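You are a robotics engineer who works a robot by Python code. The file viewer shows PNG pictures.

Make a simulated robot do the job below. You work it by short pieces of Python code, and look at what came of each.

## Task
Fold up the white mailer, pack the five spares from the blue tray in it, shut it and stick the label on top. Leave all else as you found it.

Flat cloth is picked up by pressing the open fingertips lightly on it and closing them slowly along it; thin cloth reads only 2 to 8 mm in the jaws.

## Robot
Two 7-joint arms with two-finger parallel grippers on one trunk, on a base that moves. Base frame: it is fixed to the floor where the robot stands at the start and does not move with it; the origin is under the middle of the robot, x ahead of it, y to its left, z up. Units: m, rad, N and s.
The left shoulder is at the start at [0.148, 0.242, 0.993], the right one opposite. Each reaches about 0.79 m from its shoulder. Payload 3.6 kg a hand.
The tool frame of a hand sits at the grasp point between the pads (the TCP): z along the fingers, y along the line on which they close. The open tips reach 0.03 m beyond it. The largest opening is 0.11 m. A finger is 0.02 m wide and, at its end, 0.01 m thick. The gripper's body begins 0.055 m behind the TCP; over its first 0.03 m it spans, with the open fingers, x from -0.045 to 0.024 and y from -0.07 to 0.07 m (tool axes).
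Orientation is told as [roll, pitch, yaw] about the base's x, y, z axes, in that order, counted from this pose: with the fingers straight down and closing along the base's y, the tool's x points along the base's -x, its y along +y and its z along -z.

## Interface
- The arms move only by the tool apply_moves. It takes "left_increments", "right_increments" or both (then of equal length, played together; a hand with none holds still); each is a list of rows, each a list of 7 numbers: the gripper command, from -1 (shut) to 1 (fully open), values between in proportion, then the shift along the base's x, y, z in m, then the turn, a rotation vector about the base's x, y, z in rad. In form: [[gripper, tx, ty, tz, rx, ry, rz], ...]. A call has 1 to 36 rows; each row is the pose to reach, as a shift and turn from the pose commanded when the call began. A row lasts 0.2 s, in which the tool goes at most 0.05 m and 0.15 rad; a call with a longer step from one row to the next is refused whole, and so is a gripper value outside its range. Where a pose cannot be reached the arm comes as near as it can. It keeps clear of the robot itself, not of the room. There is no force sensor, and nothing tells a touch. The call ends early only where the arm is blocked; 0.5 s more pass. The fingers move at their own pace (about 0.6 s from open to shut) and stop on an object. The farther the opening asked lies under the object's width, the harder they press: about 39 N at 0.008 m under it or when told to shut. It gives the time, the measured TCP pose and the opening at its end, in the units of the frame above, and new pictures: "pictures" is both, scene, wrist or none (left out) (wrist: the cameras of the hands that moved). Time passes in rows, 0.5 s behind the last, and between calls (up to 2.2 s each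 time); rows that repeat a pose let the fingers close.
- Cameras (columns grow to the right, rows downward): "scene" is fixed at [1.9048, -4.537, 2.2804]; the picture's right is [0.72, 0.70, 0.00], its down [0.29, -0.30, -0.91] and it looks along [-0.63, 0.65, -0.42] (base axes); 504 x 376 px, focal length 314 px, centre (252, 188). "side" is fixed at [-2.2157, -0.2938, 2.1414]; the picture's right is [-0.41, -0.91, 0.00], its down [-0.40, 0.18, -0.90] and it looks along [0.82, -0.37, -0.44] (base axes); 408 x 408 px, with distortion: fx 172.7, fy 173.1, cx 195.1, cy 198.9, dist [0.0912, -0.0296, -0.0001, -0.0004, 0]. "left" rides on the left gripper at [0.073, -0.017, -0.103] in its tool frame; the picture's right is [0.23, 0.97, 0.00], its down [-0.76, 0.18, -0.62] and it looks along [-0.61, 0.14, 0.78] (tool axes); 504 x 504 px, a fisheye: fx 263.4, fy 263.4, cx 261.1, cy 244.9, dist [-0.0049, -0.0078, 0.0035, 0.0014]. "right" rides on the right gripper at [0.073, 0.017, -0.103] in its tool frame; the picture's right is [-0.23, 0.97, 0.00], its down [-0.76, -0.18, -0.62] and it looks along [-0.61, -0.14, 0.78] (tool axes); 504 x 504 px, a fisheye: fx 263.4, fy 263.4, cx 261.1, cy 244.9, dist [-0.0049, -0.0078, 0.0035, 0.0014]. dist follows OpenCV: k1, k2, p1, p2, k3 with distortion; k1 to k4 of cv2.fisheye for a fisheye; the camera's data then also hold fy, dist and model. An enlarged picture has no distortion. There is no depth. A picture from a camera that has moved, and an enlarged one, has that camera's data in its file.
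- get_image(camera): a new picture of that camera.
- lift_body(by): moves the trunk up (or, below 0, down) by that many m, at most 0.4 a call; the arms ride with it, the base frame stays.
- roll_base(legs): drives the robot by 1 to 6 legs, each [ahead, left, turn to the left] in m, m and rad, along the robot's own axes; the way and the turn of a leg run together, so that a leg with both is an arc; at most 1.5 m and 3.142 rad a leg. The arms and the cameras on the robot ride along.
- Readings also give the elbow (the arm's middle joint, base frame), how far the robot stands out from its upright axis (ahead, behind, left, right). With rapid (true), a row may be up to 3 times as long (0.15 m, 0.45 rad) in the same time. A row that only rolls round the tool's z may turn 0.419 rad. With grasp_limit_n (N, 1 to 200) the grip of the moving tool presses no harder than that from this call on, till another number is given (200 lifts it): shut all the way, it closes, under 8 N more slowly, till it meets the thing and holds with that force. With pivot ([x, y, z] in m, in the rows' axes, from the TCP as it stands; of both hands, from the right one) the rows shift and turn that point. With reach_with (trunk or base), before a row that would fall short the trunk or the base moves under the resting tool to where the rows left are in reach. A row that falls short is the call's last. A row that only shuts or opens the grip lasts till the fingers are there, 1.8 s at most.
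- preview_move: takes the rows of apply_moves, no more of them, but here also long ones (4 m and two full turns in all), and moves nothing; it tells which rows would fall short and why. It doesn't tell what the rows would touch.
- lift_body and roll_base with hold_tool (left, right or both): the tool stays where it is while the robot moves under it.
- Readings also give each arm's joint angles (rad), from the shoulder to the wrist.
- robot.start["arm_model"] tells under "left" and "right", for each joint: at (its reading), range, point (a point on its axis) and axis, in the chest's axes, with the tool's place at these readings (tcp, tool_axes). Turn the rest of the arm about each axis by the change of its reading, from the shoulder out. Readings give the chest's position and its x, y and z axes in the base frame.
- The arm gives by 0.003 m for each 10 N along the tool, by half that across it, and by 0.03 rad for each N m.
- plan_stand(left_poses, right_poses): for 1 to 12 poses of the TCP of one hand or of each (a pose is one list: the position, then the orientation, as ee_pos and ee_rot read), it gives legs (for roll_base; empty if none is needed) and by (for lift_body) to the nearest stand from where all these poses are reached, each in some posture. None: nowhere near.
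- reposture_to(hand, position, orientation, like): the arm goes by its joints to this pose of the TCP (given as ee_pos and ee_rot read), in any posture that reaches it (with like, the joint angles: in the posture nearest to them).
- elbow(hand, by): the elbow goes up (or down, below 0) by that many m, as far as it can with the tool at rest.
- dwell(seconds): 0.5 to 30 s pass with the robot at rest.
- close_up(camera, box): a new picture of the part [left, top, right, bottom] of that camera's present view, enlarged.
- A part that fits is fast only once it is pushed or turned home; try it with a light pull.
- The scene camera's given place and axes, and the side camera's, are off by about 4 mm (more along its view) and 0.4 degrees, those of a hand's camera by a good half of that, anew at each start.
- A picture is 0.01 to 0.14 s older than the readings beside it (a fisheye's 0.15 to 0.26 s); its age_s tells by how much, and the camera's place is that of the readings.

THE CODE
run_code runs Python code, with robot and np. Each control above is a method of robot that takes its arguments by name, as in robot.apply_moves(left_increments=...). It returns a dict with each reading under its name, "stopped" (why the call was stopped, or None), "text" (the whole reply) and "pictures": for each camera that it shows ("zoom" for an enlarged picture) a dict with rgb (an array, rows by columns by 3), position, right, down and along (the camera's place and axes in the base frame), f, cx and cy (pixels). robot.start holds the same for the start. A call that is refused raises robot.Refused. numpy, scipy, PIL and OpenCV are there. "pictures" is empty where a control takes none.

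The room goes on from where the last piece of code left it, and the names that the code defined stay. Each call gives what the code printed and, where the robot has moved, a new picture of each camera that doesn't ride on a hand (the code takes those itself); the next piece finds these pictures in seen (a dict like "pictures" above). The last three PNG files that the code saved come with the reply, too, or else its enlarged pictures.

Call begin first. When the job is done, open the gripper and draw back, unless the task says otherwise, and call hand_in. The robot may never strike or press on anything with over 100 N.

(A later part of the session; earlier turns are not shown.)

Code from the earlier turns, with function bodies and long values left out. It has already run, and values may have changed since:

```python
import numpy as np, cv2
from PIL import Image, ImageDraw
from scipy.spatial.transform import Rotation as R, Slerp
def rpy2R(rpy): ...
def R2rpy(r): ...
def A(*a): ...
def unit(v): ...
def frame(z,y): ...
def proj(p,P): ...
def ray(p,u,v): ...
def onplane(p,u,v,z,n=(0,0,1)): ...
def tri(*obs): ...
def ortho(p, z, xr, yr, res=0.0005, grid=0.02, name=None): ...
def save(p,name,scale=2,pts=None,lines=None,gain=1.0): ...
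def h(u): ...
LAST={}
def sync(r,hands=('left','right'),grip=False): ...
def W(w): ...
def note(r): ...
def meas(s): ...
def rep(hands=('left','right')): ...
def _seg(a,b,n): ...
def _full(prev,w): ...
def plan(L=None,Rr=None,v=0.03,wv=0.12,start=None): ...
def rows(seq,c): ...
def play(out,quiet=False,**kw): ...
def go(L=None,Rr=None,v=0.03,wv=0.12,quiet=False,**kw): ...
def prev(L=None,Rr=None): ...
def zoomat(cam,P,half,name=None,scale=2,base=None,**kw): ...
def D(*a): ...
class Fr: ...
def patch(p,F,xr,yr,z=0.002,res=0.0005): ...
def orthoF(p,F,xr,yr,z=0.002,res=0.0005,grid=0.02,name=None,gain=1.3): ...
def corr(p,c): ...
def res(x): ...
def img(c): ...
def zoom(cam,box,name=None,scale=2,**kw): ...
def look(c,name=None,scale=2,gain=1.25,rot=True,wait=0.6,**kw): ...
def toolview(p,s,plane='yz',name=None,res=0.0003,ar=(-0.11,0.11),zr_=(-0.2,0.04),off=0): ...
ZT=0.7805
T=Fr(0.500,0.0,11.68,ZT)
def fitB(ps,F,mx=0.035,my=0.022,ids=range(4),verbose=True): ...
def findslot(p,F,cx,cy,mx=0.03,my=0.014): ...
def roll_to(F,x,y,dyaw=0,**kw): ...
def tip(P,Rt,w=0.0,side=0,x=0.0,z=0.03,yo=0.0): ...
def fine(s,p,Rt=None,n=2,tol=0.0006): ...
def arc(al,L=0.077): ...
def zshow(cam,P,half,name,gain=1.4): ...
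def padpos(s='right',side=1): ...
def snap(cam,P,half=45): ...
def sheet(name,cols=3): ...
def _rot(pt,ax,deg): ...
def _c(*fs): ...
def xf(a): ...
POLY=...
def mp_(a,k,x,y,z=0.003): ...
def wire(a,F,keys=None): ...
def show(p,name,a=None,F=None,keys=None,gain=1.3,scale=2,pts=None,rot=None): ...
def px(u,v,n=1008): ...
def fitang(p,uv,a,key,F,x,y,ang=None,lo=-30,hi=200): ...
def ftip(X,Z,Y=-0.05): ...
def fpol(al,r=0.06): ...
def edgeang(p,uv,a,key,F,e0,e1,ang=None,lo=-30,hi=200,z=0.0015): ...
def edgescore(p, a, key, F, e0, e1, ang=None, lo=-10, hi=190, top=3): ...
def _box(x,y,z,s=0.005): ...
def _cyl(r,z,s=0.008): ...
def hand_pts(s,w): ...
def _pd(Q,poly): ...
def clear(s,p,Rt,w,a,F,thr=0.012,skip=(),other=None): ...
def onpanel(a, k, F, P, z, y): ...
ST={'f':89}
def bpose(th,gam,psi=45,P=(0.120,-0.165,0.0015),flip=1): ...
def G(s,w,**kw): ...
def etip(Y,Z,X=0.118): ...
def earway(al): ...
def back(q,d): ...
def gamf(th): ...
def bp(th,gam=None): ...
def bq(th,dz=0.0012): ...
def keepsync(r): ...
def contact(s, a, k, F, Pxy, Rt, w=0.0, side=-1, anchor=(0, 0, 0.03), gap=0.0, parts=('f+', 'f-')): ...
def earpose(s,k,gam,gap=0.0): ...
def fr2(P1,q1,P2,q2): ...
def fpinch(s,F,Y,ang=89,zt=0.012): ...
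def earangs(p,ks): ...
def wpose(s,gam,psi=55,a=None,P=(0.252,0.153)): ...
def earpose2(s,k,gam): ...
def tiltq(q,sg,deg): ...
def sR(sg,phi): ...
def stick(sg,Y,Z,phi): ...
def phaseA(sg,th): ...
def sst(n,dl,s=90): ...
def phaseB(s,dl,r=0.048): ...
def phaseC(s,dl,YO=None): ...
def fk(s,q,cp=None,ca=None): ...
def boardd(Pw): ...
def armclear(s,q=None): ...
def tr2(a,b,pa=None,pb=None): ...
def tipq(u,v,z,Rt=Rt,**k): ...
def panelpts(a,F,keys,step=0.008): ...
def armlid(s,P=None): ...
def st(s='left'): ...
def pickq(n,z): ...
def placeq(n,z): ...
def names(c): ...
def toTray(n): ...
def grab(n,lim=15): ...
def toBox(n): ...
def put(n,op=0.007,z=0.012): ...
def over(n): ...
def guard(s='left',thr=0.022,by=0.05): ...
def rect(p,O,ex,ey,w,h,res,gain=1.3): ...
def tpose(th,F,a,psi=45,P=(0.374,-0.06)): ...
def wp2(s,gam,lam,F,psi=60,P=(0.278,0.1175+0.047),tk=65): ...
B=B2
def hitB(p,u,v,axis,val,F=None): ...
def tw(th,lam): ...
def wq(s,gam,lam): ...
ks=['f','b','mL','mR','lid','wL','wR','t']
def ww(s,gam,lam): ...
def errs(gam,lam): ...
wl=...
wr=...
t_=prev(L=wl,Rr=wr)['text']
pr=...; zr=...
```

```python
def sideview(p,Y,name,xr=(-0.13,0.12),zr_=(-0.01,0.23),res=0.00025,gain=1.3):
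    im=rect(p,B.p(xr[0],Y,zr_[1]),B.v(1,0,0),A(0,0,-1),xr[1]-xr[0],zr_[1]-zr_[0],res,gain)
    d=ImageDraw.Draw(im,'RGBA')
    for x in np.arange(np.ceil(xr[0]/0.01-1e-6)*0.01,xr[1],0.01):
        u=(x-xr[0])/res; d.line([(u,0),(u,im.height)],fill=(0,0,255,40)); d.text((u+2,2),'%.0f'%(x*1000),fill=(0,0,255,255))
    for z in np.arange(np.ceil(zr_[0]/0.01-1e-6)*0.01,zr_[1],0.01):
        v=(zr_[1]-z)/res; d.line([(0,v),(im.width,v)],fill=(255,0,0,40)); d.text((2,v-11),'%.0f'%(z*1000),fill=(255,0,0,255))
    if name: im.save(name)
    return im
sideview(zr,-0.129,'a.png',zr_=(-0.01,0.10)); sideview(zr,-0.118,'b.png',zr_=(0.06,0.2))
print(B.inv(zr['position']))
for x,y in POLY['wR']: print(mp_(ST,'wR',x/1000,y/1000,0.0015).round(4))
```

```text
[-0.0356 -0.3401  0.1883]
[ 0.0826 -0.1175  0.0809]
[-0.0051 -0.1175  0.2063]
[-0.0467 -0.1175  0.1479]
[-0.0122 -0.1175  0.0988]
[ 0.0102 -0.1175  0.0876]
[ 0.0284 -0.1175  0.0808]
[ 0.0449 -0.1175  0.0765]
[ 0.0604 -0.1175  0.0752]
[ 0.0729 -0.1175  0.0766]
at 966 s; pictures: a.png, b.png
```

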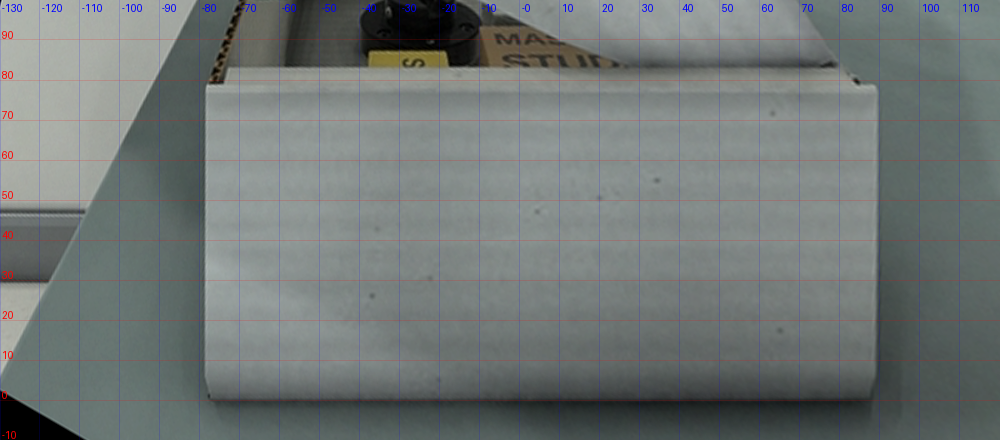

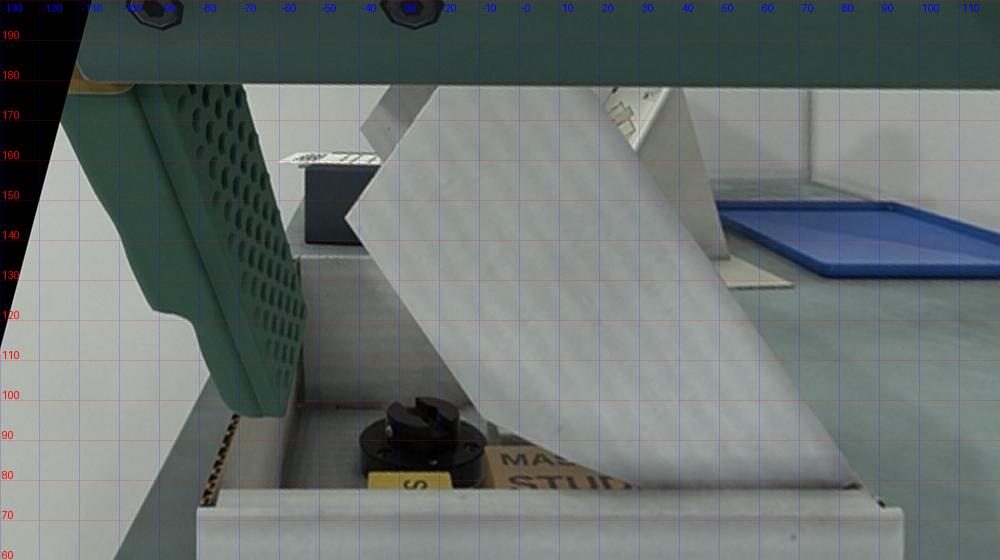

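```python
ST['lid']=35.4
r=roll_to(B,-0.50,0.10,dyaw=-20,hold_tool='both'); st(); st('right')
# backstop pose: fingers down, camera behind, tips leaning 10 deg toward the wall
def bstop(Xc=0.0848,z=0.058,Y=-0.01,tilt=10):
    t=np.radians(tilt); zz=B.v(-np.sin(t),0,-np.cos(t)); xx=B.v(np.cos(t),0,-np.sin(t))
    Rb=R.from_matrix(np.column_stack([xx,np.cross(zz,xx),zz]))
    return dict(p=B.p(Xc,Y,z)-Rb.apply([-0.01,0,0.03]),R=Rb)
qb=bstop(); print(clear('left',qb['p'],qb['R'],0.09,ST,B,thr=0.03))
wl=[dict(p=B.p(0.08,0.20,0.24),R=B.D(0,0,-100),w=0.09),dict(p=B.p(0.12,0.10,0.22),R=B.D(0,0,-160)),bstop(0.12,0.16),bstop(0.105,0.10)]
for x in wl: print(clear('left',x['p'],x['R'],0.09,ST,B,thr=0.04))
t_=prev(L=wl+[qb])['text']
if t_.startswith('every'):
    go(L=wl,wv=0.14); st()
    pl=look('left',None); show(pl,'l.png',ST,B,ks)
    orthoF(pl,B,(0.04,0.12),(-0.15,0.15),z=0.002,res=0.0003,grid=0.01,name='o.png')
```

```text
robot [-0.4991  0.1005] -20.3 T [-0.3641 -0.0695] None chest [0.2331, -0.153, 1.1269]
   board 0.238 lid 0.17 elb [0.036 0.33  0.407] tcp [0.154 0.069 0.252] q [ 2.28  1.14 -1.84  2.05  2.52 -2.03  1.13]
   board 0.652 lid 0.15 elb [-0.167 -0.576  0.357] tcp [ 0.134 -0.389  0.159] q [ 1.86  0.63 -1.84  1.34  2.73 -1.29 -0.93]
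['body-lid 20', 'f+-b 0', 'f+-lid 3', 'f--b 0', 'f--lid 3']
[]
[]
[]
['f+-b 29', 'f+-lid 28', 'f--b 29', 'f--lid 28']
every row is in reach
left p [ 0.7886 -0.1258  0.9092] rpy [  -0.1  -10.2 -168.2] w 0.0904 err mm [ 2.4 -1.2  0.9] deg [0.1 0.2 0.1] q [ 1.61  0.18 -1.28  0.86  2.2  -2.18 -1.36] elb [0.6  0.06 1.08]
   board 0.245 lid 0.063 elb [0.109 0.042 0.298] tcp [ 0.257 -0.182  0.129] q [ 1.61  0.18 -1.28  0.86  2.2  -2.18 -1.36]
at 977 s; pictures: scene, side, l.png, o.png
```

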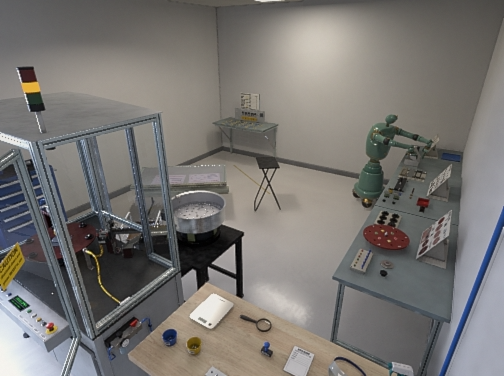

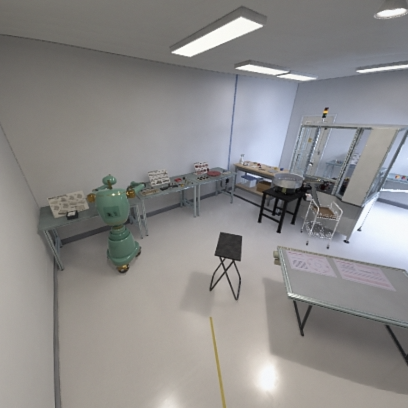

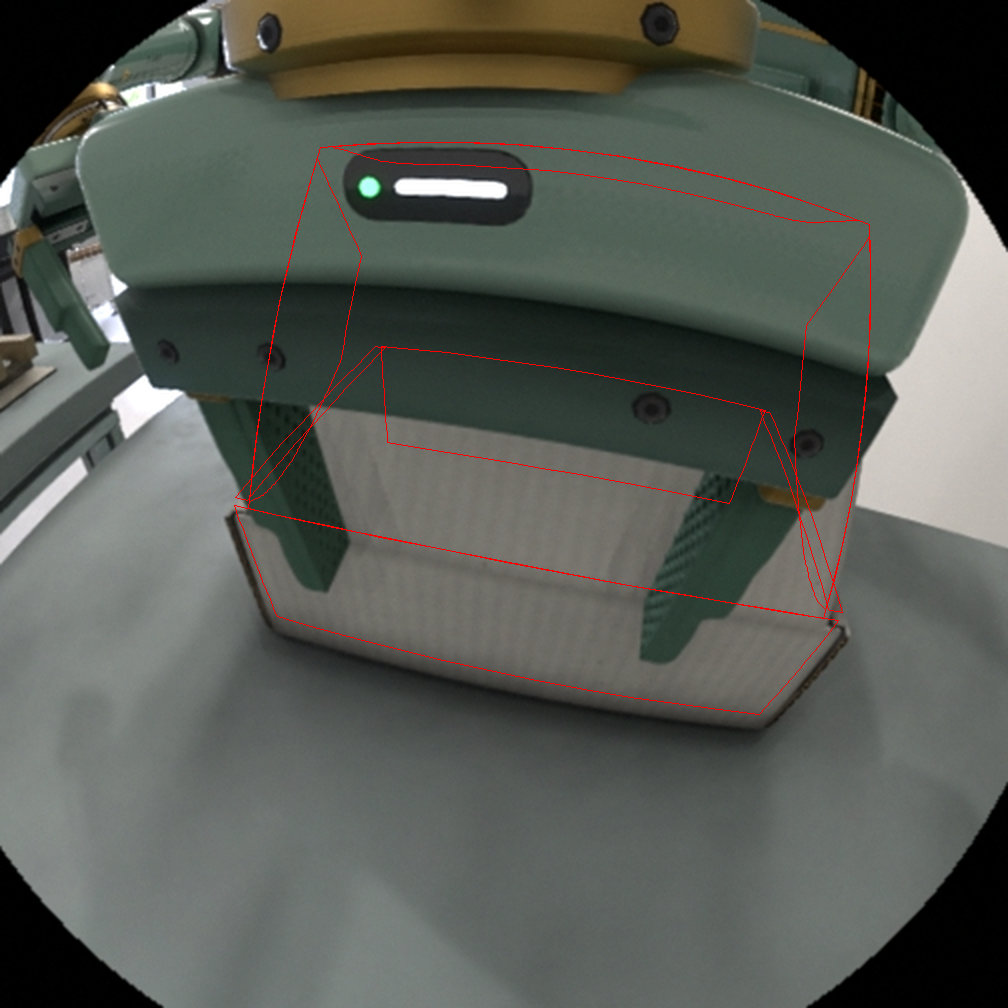

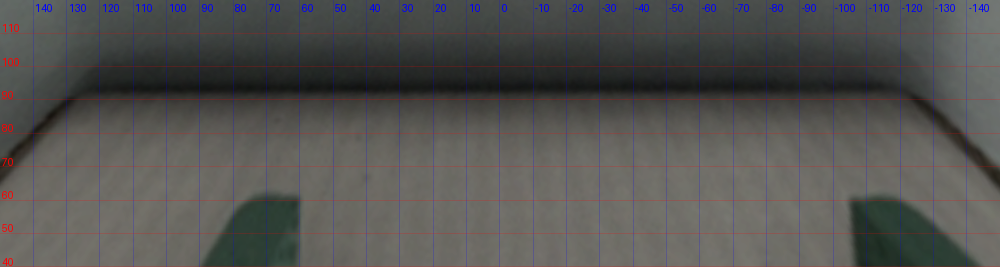

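```python
B=Fr(*B.p(0.0055,0,0)[:2],T.yaw,ZT); LP=panelpts(ST,B,['lid','t','wL','wR'],0.012)
r=robot.elbow(hand='left',by=0.07); note(r); st()
go(L=[bstop(0.10,0.075)],v=0.01,quiet=True); go(L=[bstop(0.094,0.058)],v=0.008,quiet=True); guard(thr=0.05)
qb=bstop(0.0845); go(L=[qb],v=0.003); fine('left',qb['p']); st()
# 2D model of lid and tuck (absolute lid angle la from vertical)
HX,HZ_=0.0835,0.0785; LL=0.162
def tuckpt(la,th,d,out=0.0015):
    a1=np.radians(la); a2=np.radians(la+th)
    C=np.array([HX-LL*np.sin(a1),HZ_+LL*np.cos(a1)]); e=np.array([-np.sin(a2),np.cos(a2)]); n=np.array([np.cos(a2),np.sin(a2)])
    return C+d*e+out*n
PHI=25; Y0=-0.03
def Rfork(phi):
    f=np.radians(phi); zz=B.v(np.cos(f),0,-np.sin(f)); xx=B.v(0,-1,0)
    return R.from_matrix(np.column_stack([xx,np.cross(zz,xx),zz]))
def push(la,th,w=0.06,do=0.048,gap=0.0,phi=PHI):
    nu=la+th-90; Rk=Rfork(phi)
    if nu<=90-phi: c=tuckpt(la,th,do,0.0015+gap); loc=[0,w/2+0.0105,0.03]
    else: c=tuckpt(la,th,do-0.0105,0.0015+gap); loc=[0,w/2,0.03]
    return dict(p=B.p(c[0],Y0,c[1])-Rk.apply(loc),R=Rk,w=w)
PATH=[(34.4,68),(39,71.5),(44,76),(48,81),(51,87),(53,93),(54.5,99),(56,104),(57,107),(61,107),(65,107),(68,106),(70,105)]
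for la,th in PATH:
    q=push(la,th); print(la,th,tuckpt(la,th,0.072).round(4),clear('right',q['p'],q['R'],0.06,dict(ST,lid=la+1,t=th),B,thr=0.015))
q0=push(34.4,68,gap=0.03)
wr=[dict(p=B.p(-0.03,-0.22,0.22),R=B.D(0,-45,70),w=0.06),dict(q0,p=q0['p']+B.v(0,-0.15,0)),q0]
for x in wr: print(clear('right',x['p'],x['R'],0.06,ST,B,thr=0.04))
print(prev(Rr=wr+[push(*x) for x in PATH])['text'])
```

```text
board 0.27 lid 0.105 elb [0.113 0.036 0.365] tcp [ 0.257 -0.182  0.129] q [ 1.9   0.17 -1.98  0.86  2.61 -1.76 -1.64]
   board 0.254 lid 0.076 elb [0.112 0.042 0.34 ] tcp [ 0.251 -0.18   0.087] q [ 1.81  0.18 -1.93  0.88  2.49 -1.7  -1.64]
left p [ 0.7717 -0.1283  0.8666] rpy [  -0.1  -10.  -168.2] w 0.0904 err mm [ 0.2 -0.6  0.3] deg [0.  0.  0.1] q [ 1.82  0.21 -1.93  0.96  2.47 -1.67 -1.6 ] elb [0.6  0.08 1.12]
left fine err mm [ 0.7 -0.5  0.2] offset [-1.   1.1 -0.5]
   board 0.251 lid 0.066 elb [0.113 0.052 0.34 ] tcp [ 0.241 -0.181  0.086] q [ 1.82  0.21 -1.93  0.97  2.47 -1.67 -1.6 ]
34.4 68 [-0.0787  0.1982] ['f+-t 0']
39 71.5 [-0.0864  0.1806] ['f+-t 0']
44 76 [-0.0921  0.1603] ['f+-t 0']
48 81 [-0.0938  0.1428] ['f+-t 1']
51 87 [-0.0917  0.1279] ['f+-t 1']
53 93 [-0.0874  0.1171] ['f+-t 1']
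54.5 99 [-0.0819  0.1088] ['f+-t 1']
56 104 [-0.0768  0.1019] ['f+-t 1']
57 107 [-0.0737  0.0979] ['f+-t 1']
61 107 [-0.0746  0.0869] ['f+-t 1']
65 107 [-0.0748  0.0759] ['f+-t 1']
68 106 [-0.0757  0.0677] ['f+-f 15', 'f+-t 1']
70 105 [-0.0765  0.0623] ['f+-f 9', 'f+-t 1']
[]
[]
['f+-t 29']
every row is in reach
every row is in reach
at 984 s; pictures: scene, side
```

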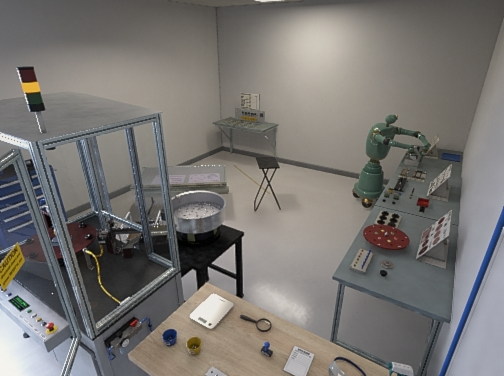

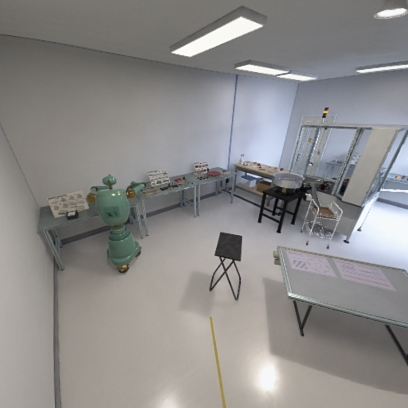

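```python
go(Rr=wr,quiet=True); st('right')
go(Rr=[push(34.4,68,gap=0.008)],v=0.008); st('right')
pr=look('right',None); show(pr,'r.png',dict(ST,lid=35.4,t=68),B,ks)
zoom('scene',[390,125,440,163],'s.png')
```

```text
board 0.523 lid 0.14 elb [-0.103 -0.476  0.45 ] tcp [ 0.068 -0.201  0.285] q [ 2.17  0.25 -1.77  2.35  1.24 -1.85  0.93]
right p [ 0.6144 -0.182   1.041 ] rpy [-65.3  -0.1 101.3] w 0.0602 err mm [ 2. -1. -0.] deg [ 0.2 -0.2 -0.4] q [ 2.12  0.23 -1.82  2.33  1.16 -1.85  0.94] elb [ 0.5  -0.49  1.22]
   board 0.51 lid 0.118 elb [-0.097 -0.476  0.436] tcp [ 0.075 -0.201  0.26 ] q [ 2.12  0.23 -1.82  2.33  1.16 -1.85  0.94]
at 990 s; pictures: scene, side, r.png, s.png
```

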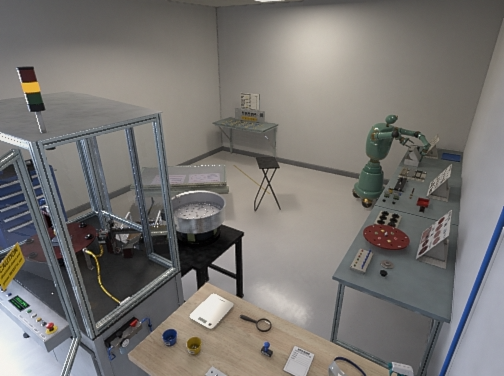

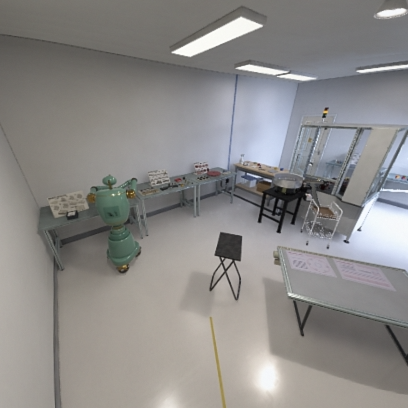

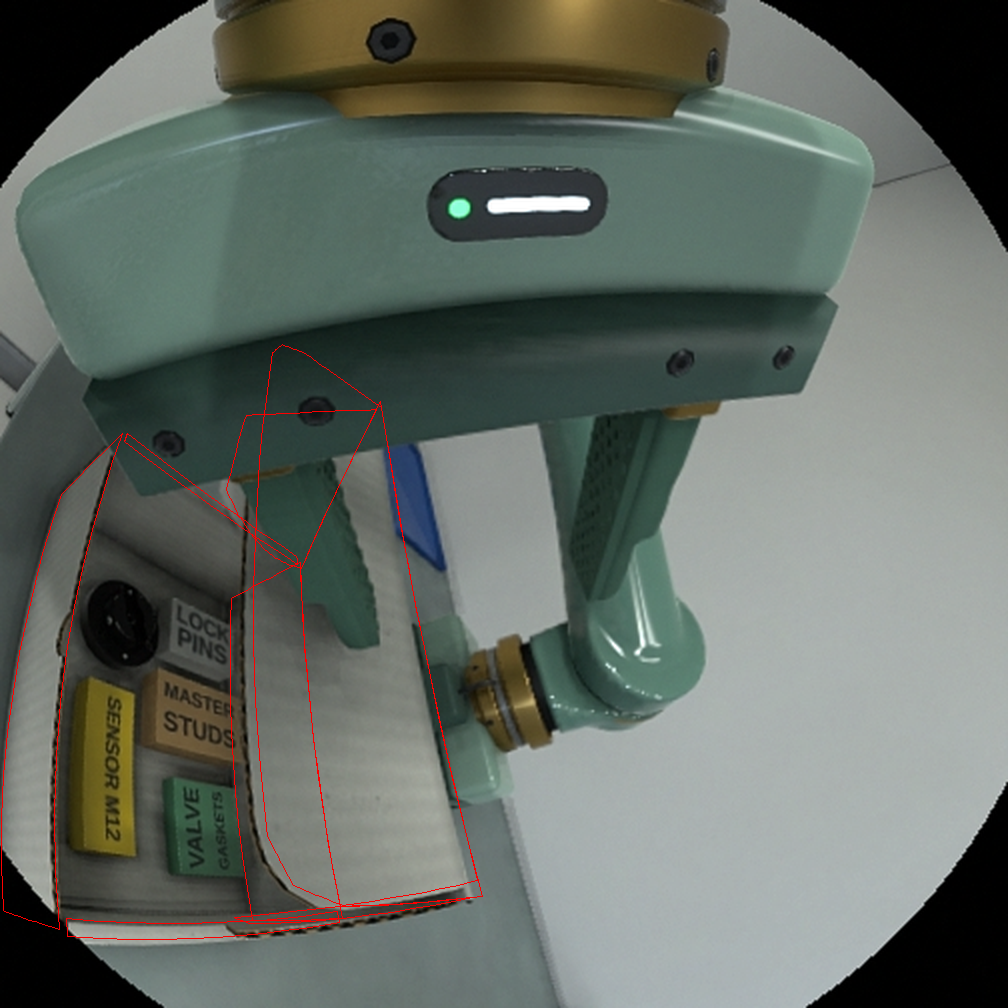

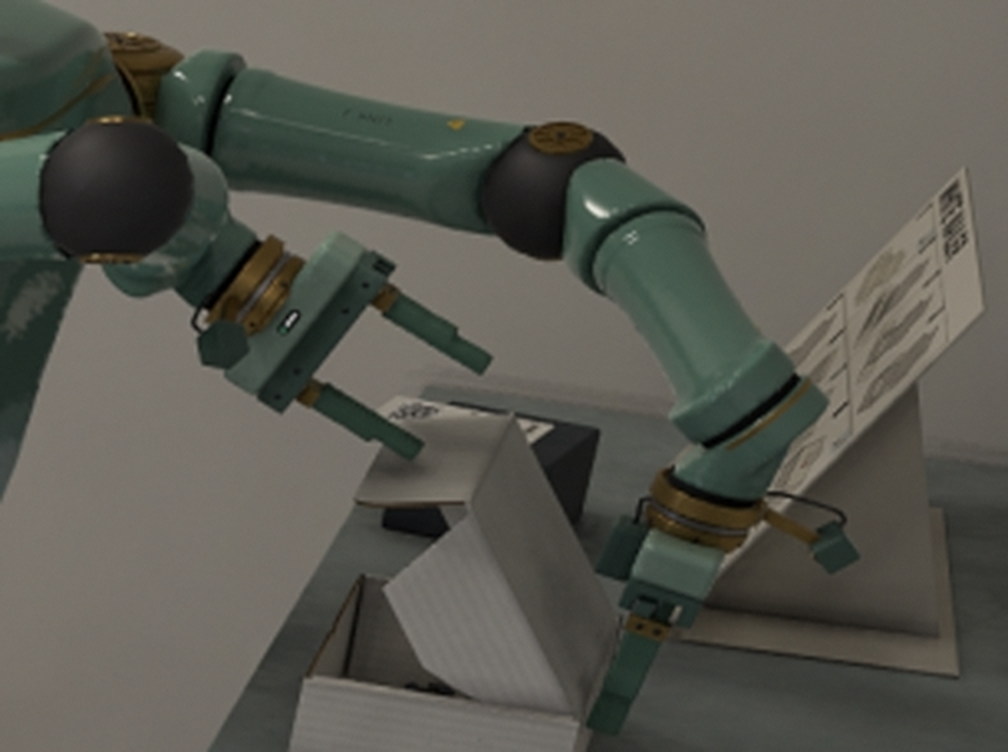

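```python
def dense(P,n=2):
    P=np.array(P,float); return [tuple(P[i]+(P[i+1]-P[i])*k/n) for i in range(len(P)-1) for k in range(1,n+1)]
GAP=-0.002
def pe(q):
    note(robot.dwell(seconds=0.5))
    print('right err mm',((B.inv(meas('right')[0])-B.inv(q['p']))*1000).round(1),'left err',((B.inv(meas('left')[0])-B.inv(qb['p']))*1000).round(1))
go(Rr=[push(34.4,68,gap=GAP)],v=0.004,quiet=True)
go(Rr=[push(*x,gap=GAP) for x in dense(PATH[:5])],v=0.006,quiet=True); pe(push(*PATH[4],gap=GAP)); st('right')
go(Rr=[push(*x,gap=GAP) for x in dense(PATH[4:8])],v=0.004,quiet=True); pe(push(*PATH[7],gap=GAP)); st('right')
pr=look('right',None); show(pr,'r.png',dict(ST,lid=57,t=104),B,ks)
zs=zoom('scene',[402,140,426,158],'s.png')
```

```text
right err mm [-0.1  1.4  0.6] left err [-0.7  0.4 -1.6]
   board 0.499 lid 0.096 elb [-0.08  -0.461  0.39 ] tcp [ 0.056 -0.199  0.194] q [ 1.96  0.18 -1.98  2.36  1.   -1.98  1.11]
right err mm [-1.1  0.8  0.9] left err [-0.5  0.6 -1.4]
   board 0.488 lid 0.084 elb [-0.075 -0.463  0.373] tcp [ 0.062 -0.199  0.174] q [ 1.92  0.17 -2.02  2.32  0.93 -1.95  1.1 ]
at 998 s; pictures: scene, side, r.png, s.png
```

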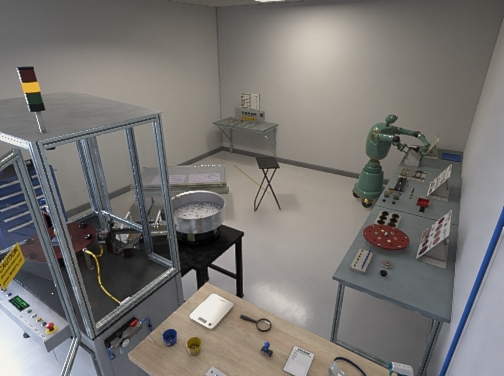

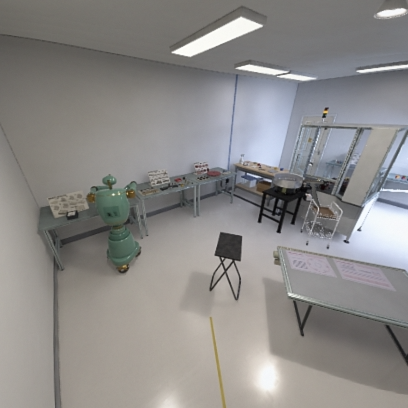

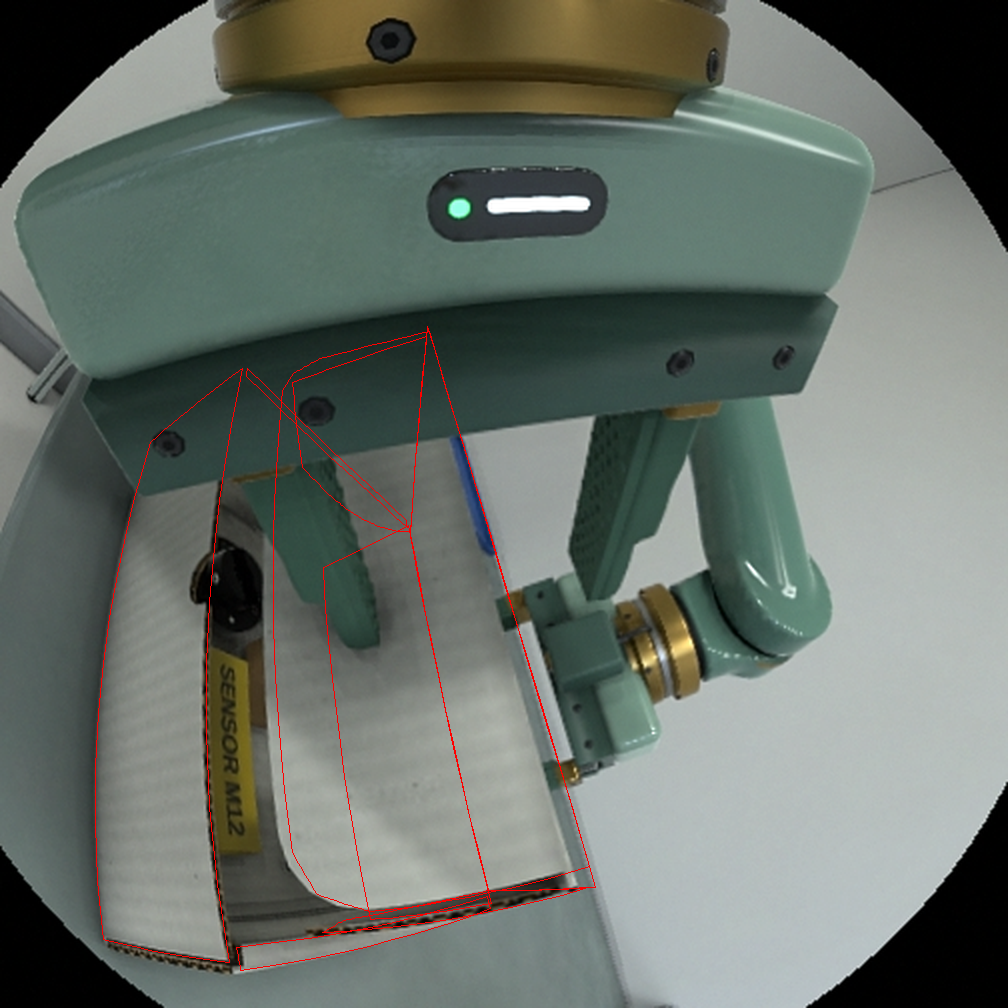

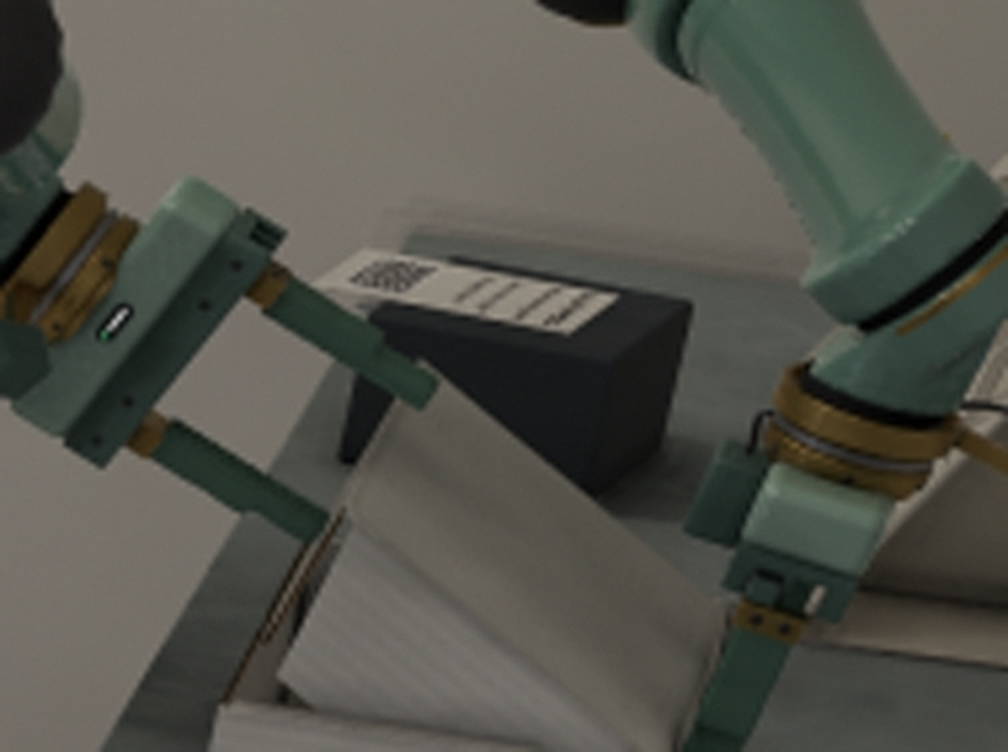

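```python
P2=[(56,104),(57,108),(58.5,109),(60.5,109)]
go(Rr=[push(*x,gap=GAP) for x in dense(P2)],v=0.003,quiet=True); pe(push(*P2[-1],gap=GAP))
pr=look('right',None); show(pr,'r.png',dict(ST,lid=61.5,t=109),B,['f','t'])
zr=zshow('right',B.p(-0.078,-0.095,0.085),70,'zr.png')
zs=zoom('scene',[403,148,419,160],'s.png')
```

```text
right err mm [-0.1 -0.7  0.7] left err [-0.5  0.6 -1.3]
at 1001 s; pictures: scene, side, r.png, zr.png, s.png
```

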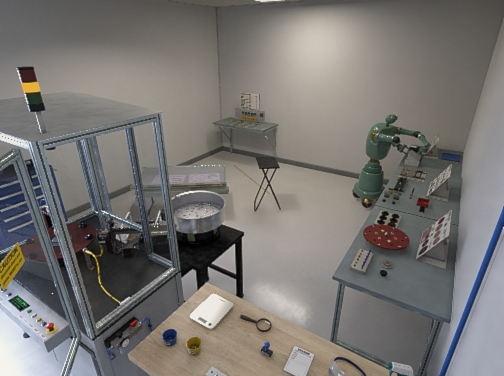

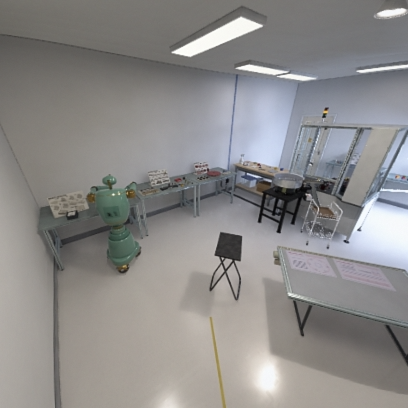

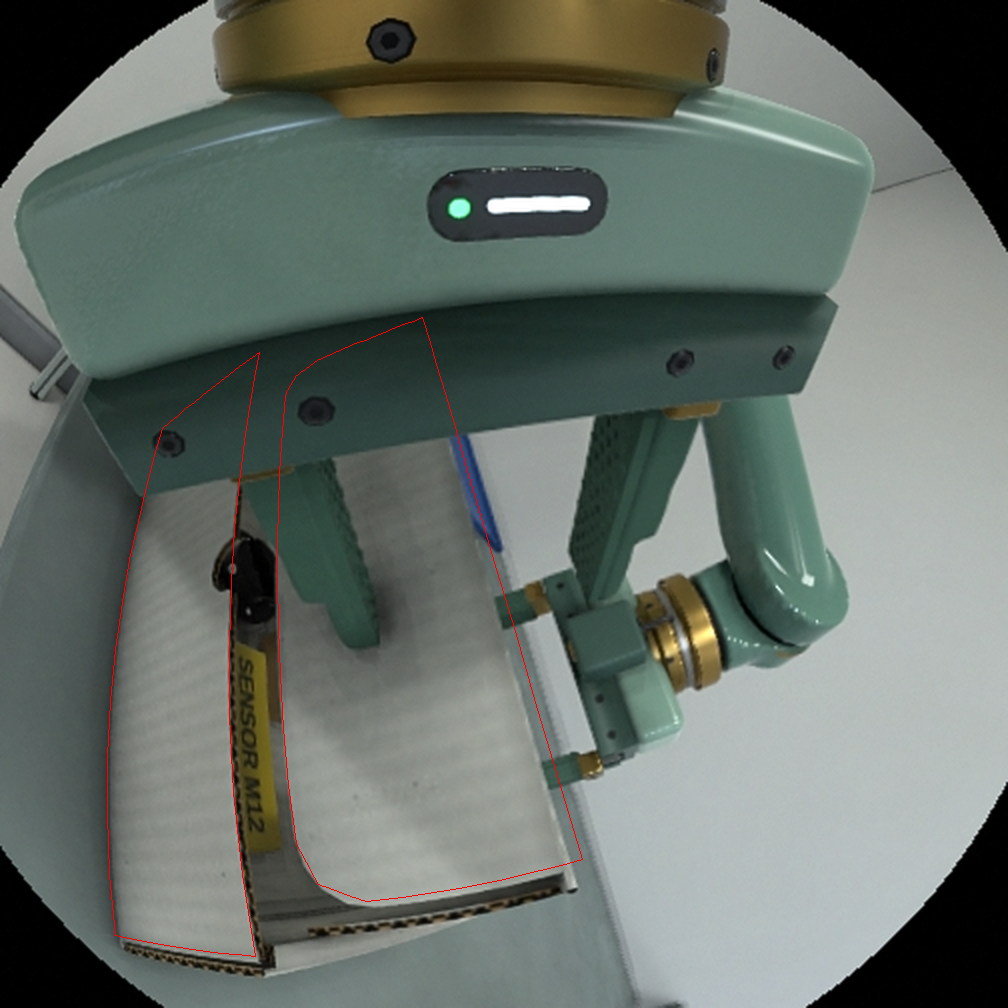

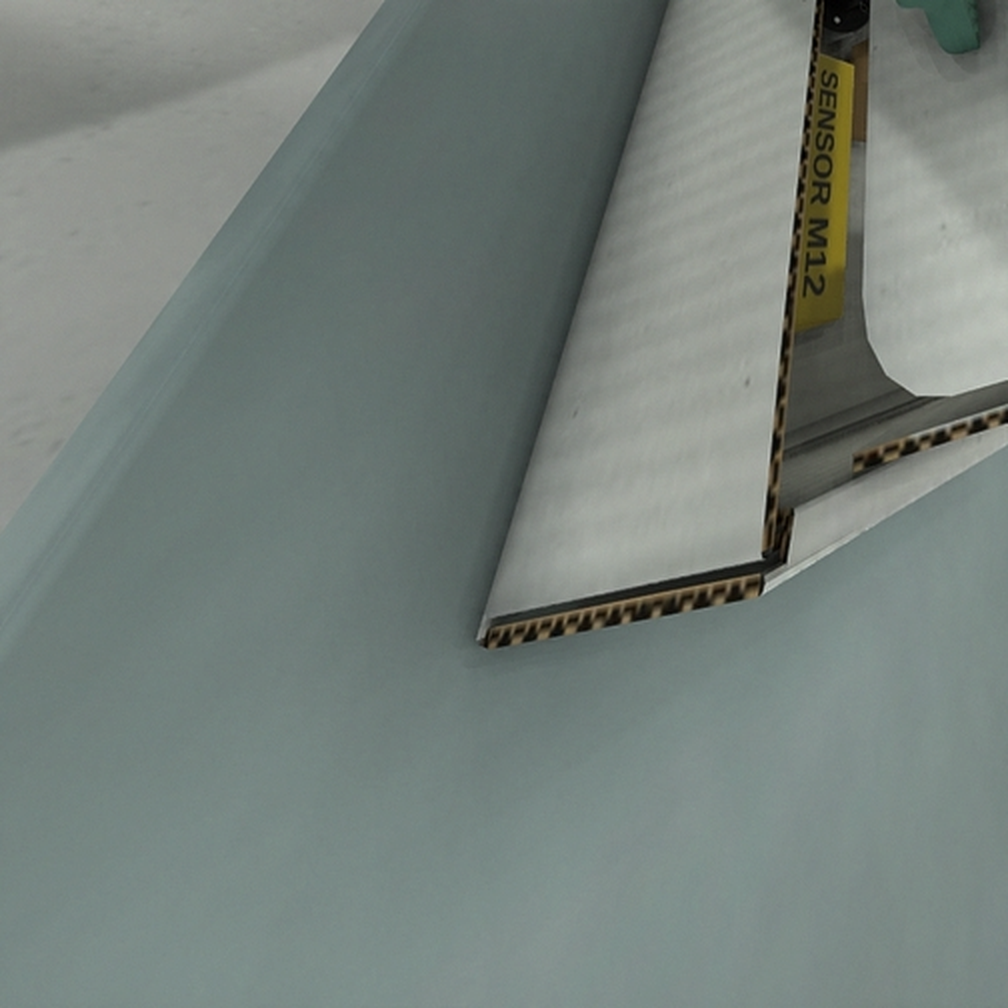

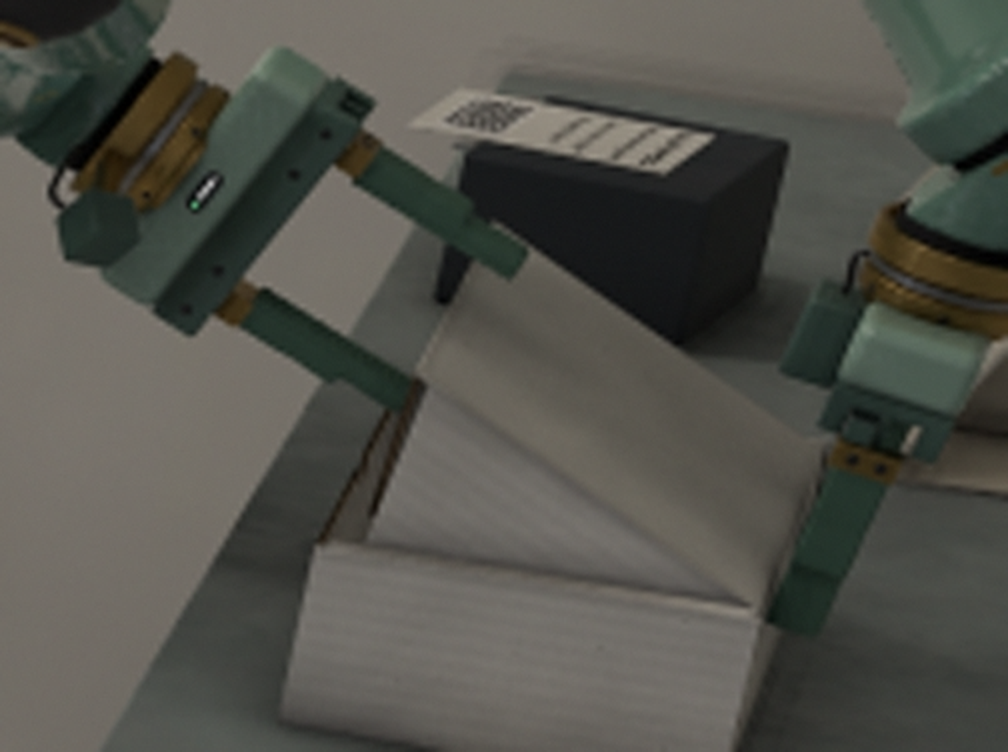

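```python
P3=[(60.5,109),(63,108.5),(65.5,108),(68,106.5),(70,105)]
go(Rr=[push(*x,gap=GAP) for x in dense(P3)],v=0.003,quiet=True); pe(push(*P3[-1],gap=GAP)); st('right')
pr=look('right',None); show(pr,'r.png',dict(ST,lid=71,t=105),B,['f','t'])
zs=zoom('scene',[403,148,419,160],'s.png')
```

```text
right err mm [1.6 0.8 0.6] left err [-0.3  0.5 -1.6]
   board 0.478 lid 0.085 elb [-0.074 -0.46   0.346] tcp [ 0.056 -0.199  0.137] q [ 1.83  0.14 -2.11  2.29  0.84 -1.99  1.16]
at 1005 s; pictures: scene, side, r.png, s.png
```

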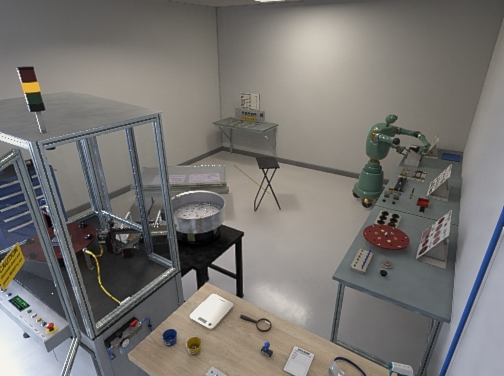

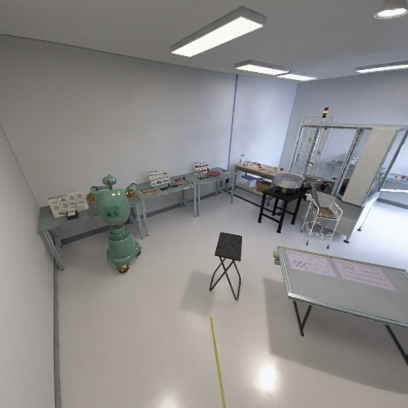

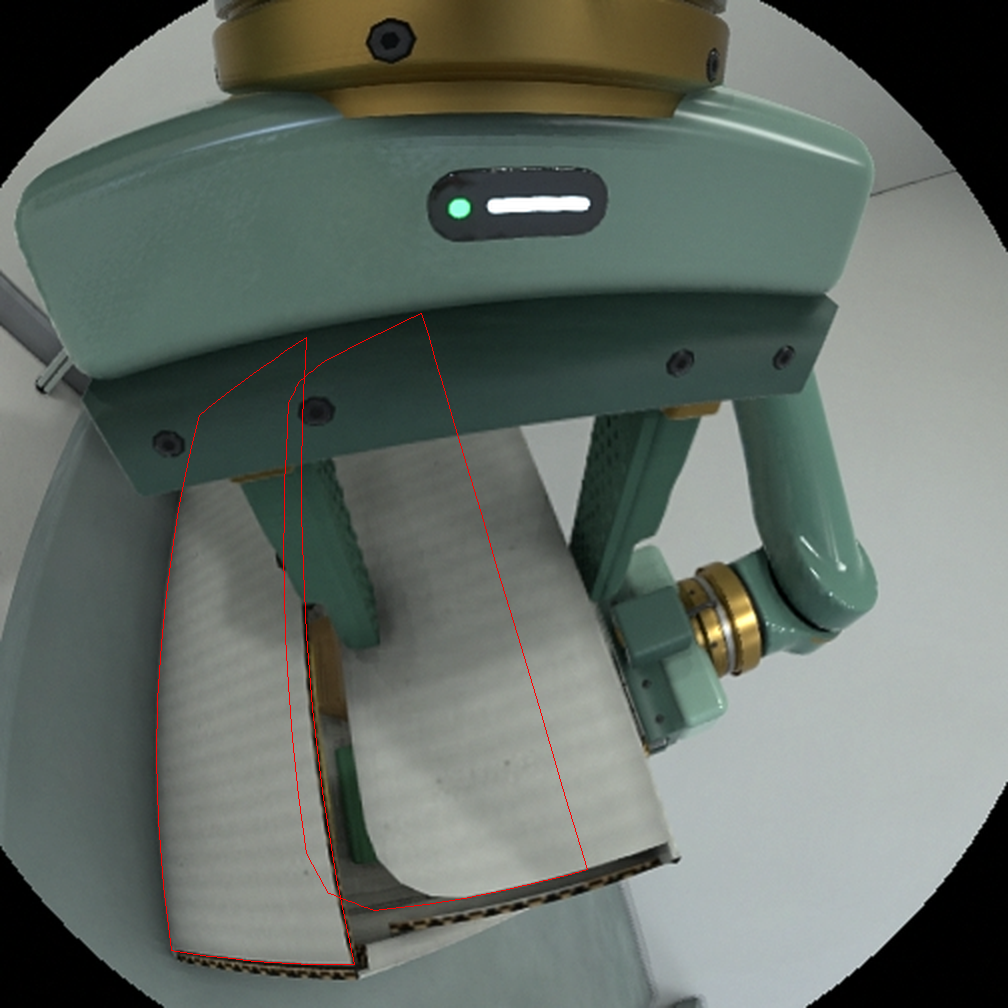

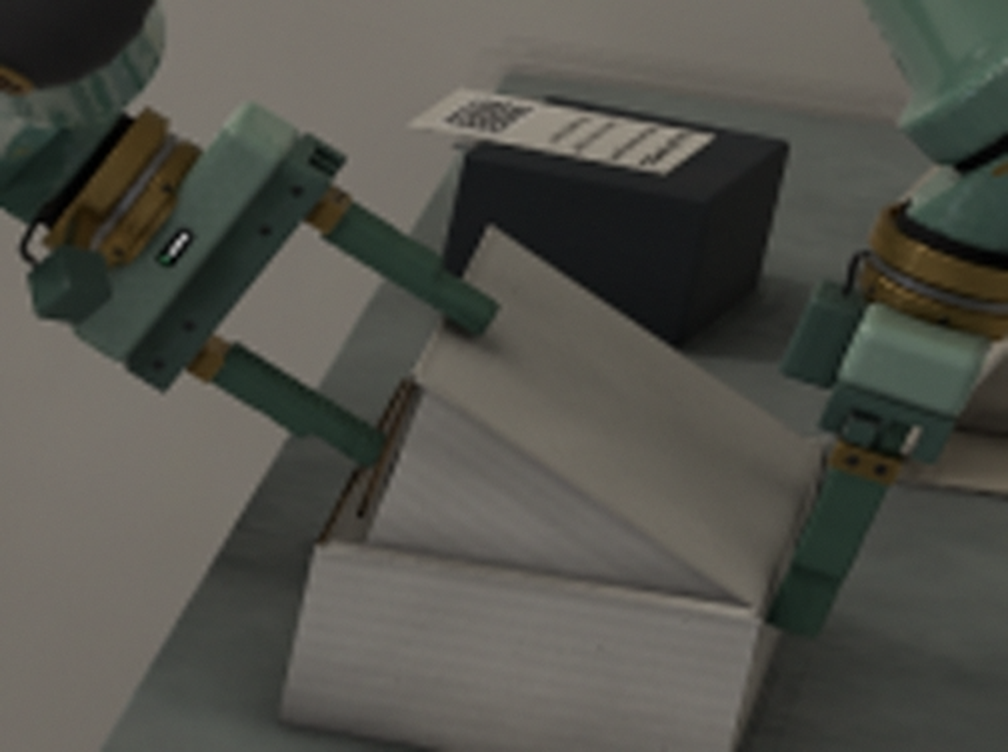

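```python
zr=zshow('right',B.p(-0.060,-0.117,0.085),38,'zr.png',gain=1.6)
zs=zoom('scene',[405,153,413,159],'s.png')
pl=look('left','l.png',wait=0)
```

```text
at 1005 s; pictures: zr.png, s.png, l.png
```

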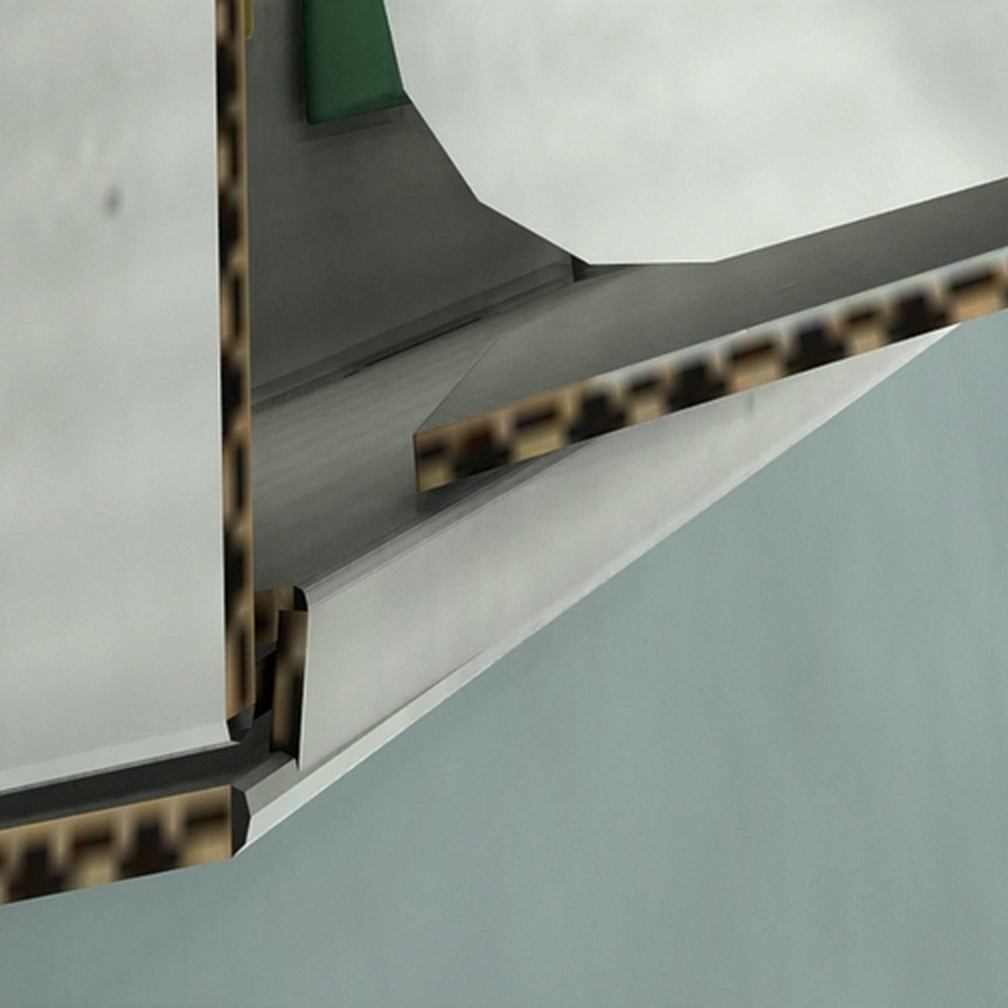

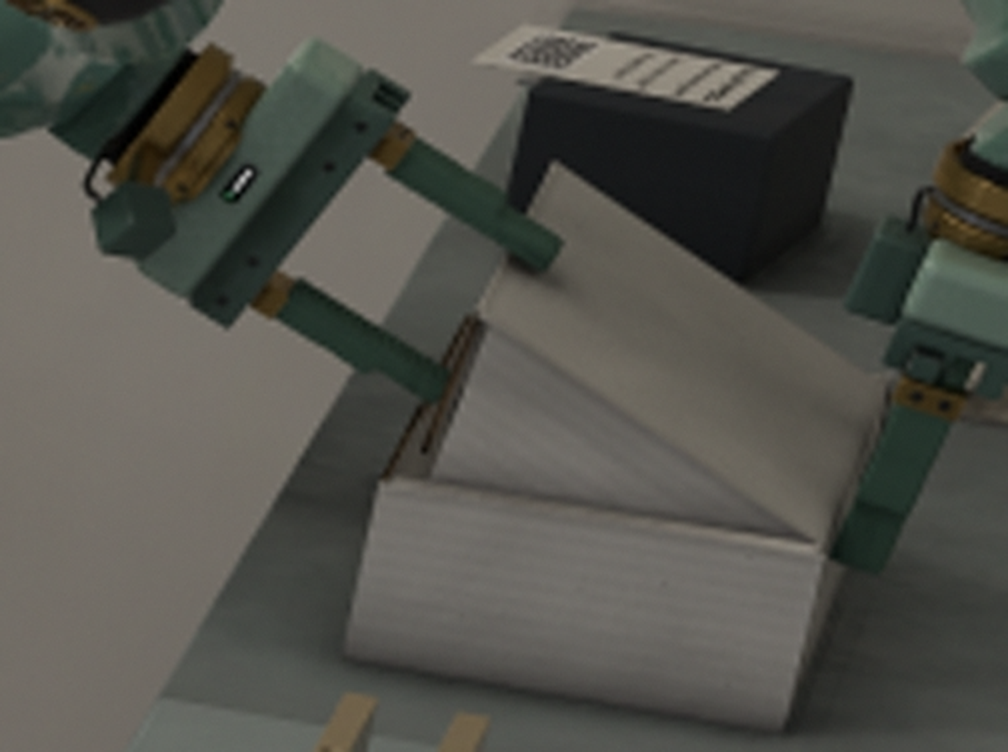

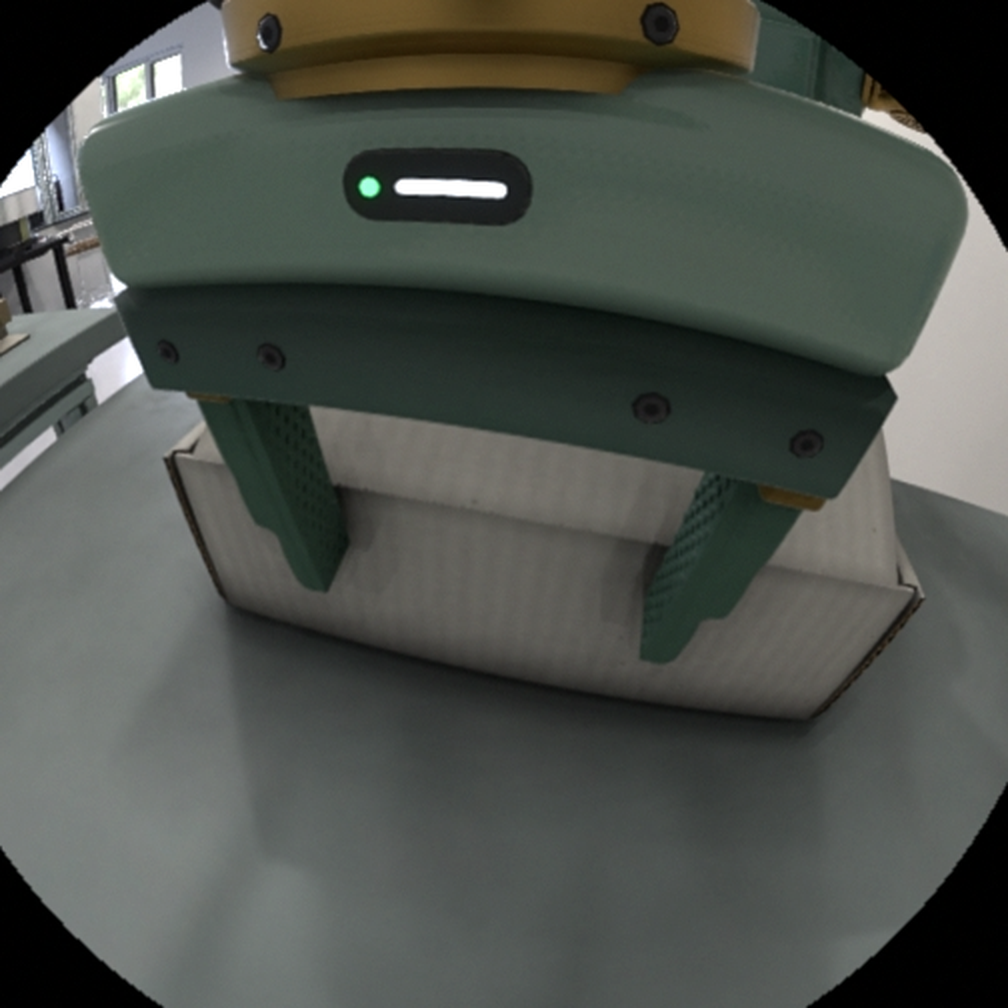

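```python
for w_ in (0.056,0.052,0.048):
    q=push(70,105,w=w_,gap=GAP); go(Rr=[q,dict(n=1)],v=0.002,quiet=True,grasp_limit_n=20); pe(q); print(LAST['right_width'])
pr=look('right',None); show(pr,'r.png',dict(ST,lid=66,t=105),B,['f','t'])
zs=zoom('scene',[403,148,419,160],'s.png')
```

```text
right err mm [1.  0.3 0.5] left err [-0.3  0.5 -1.7]
0.0564
right err mm [0.7 0.2 0.7] left err [-0.3  0.6 -1.7]
0.0527
right err mm [ 0.6 -0.2  0.9] left err [-0.3  0.6 -1.7]
0.0481
at 1009 s; pictures: scene, side, r.png, s.png
```

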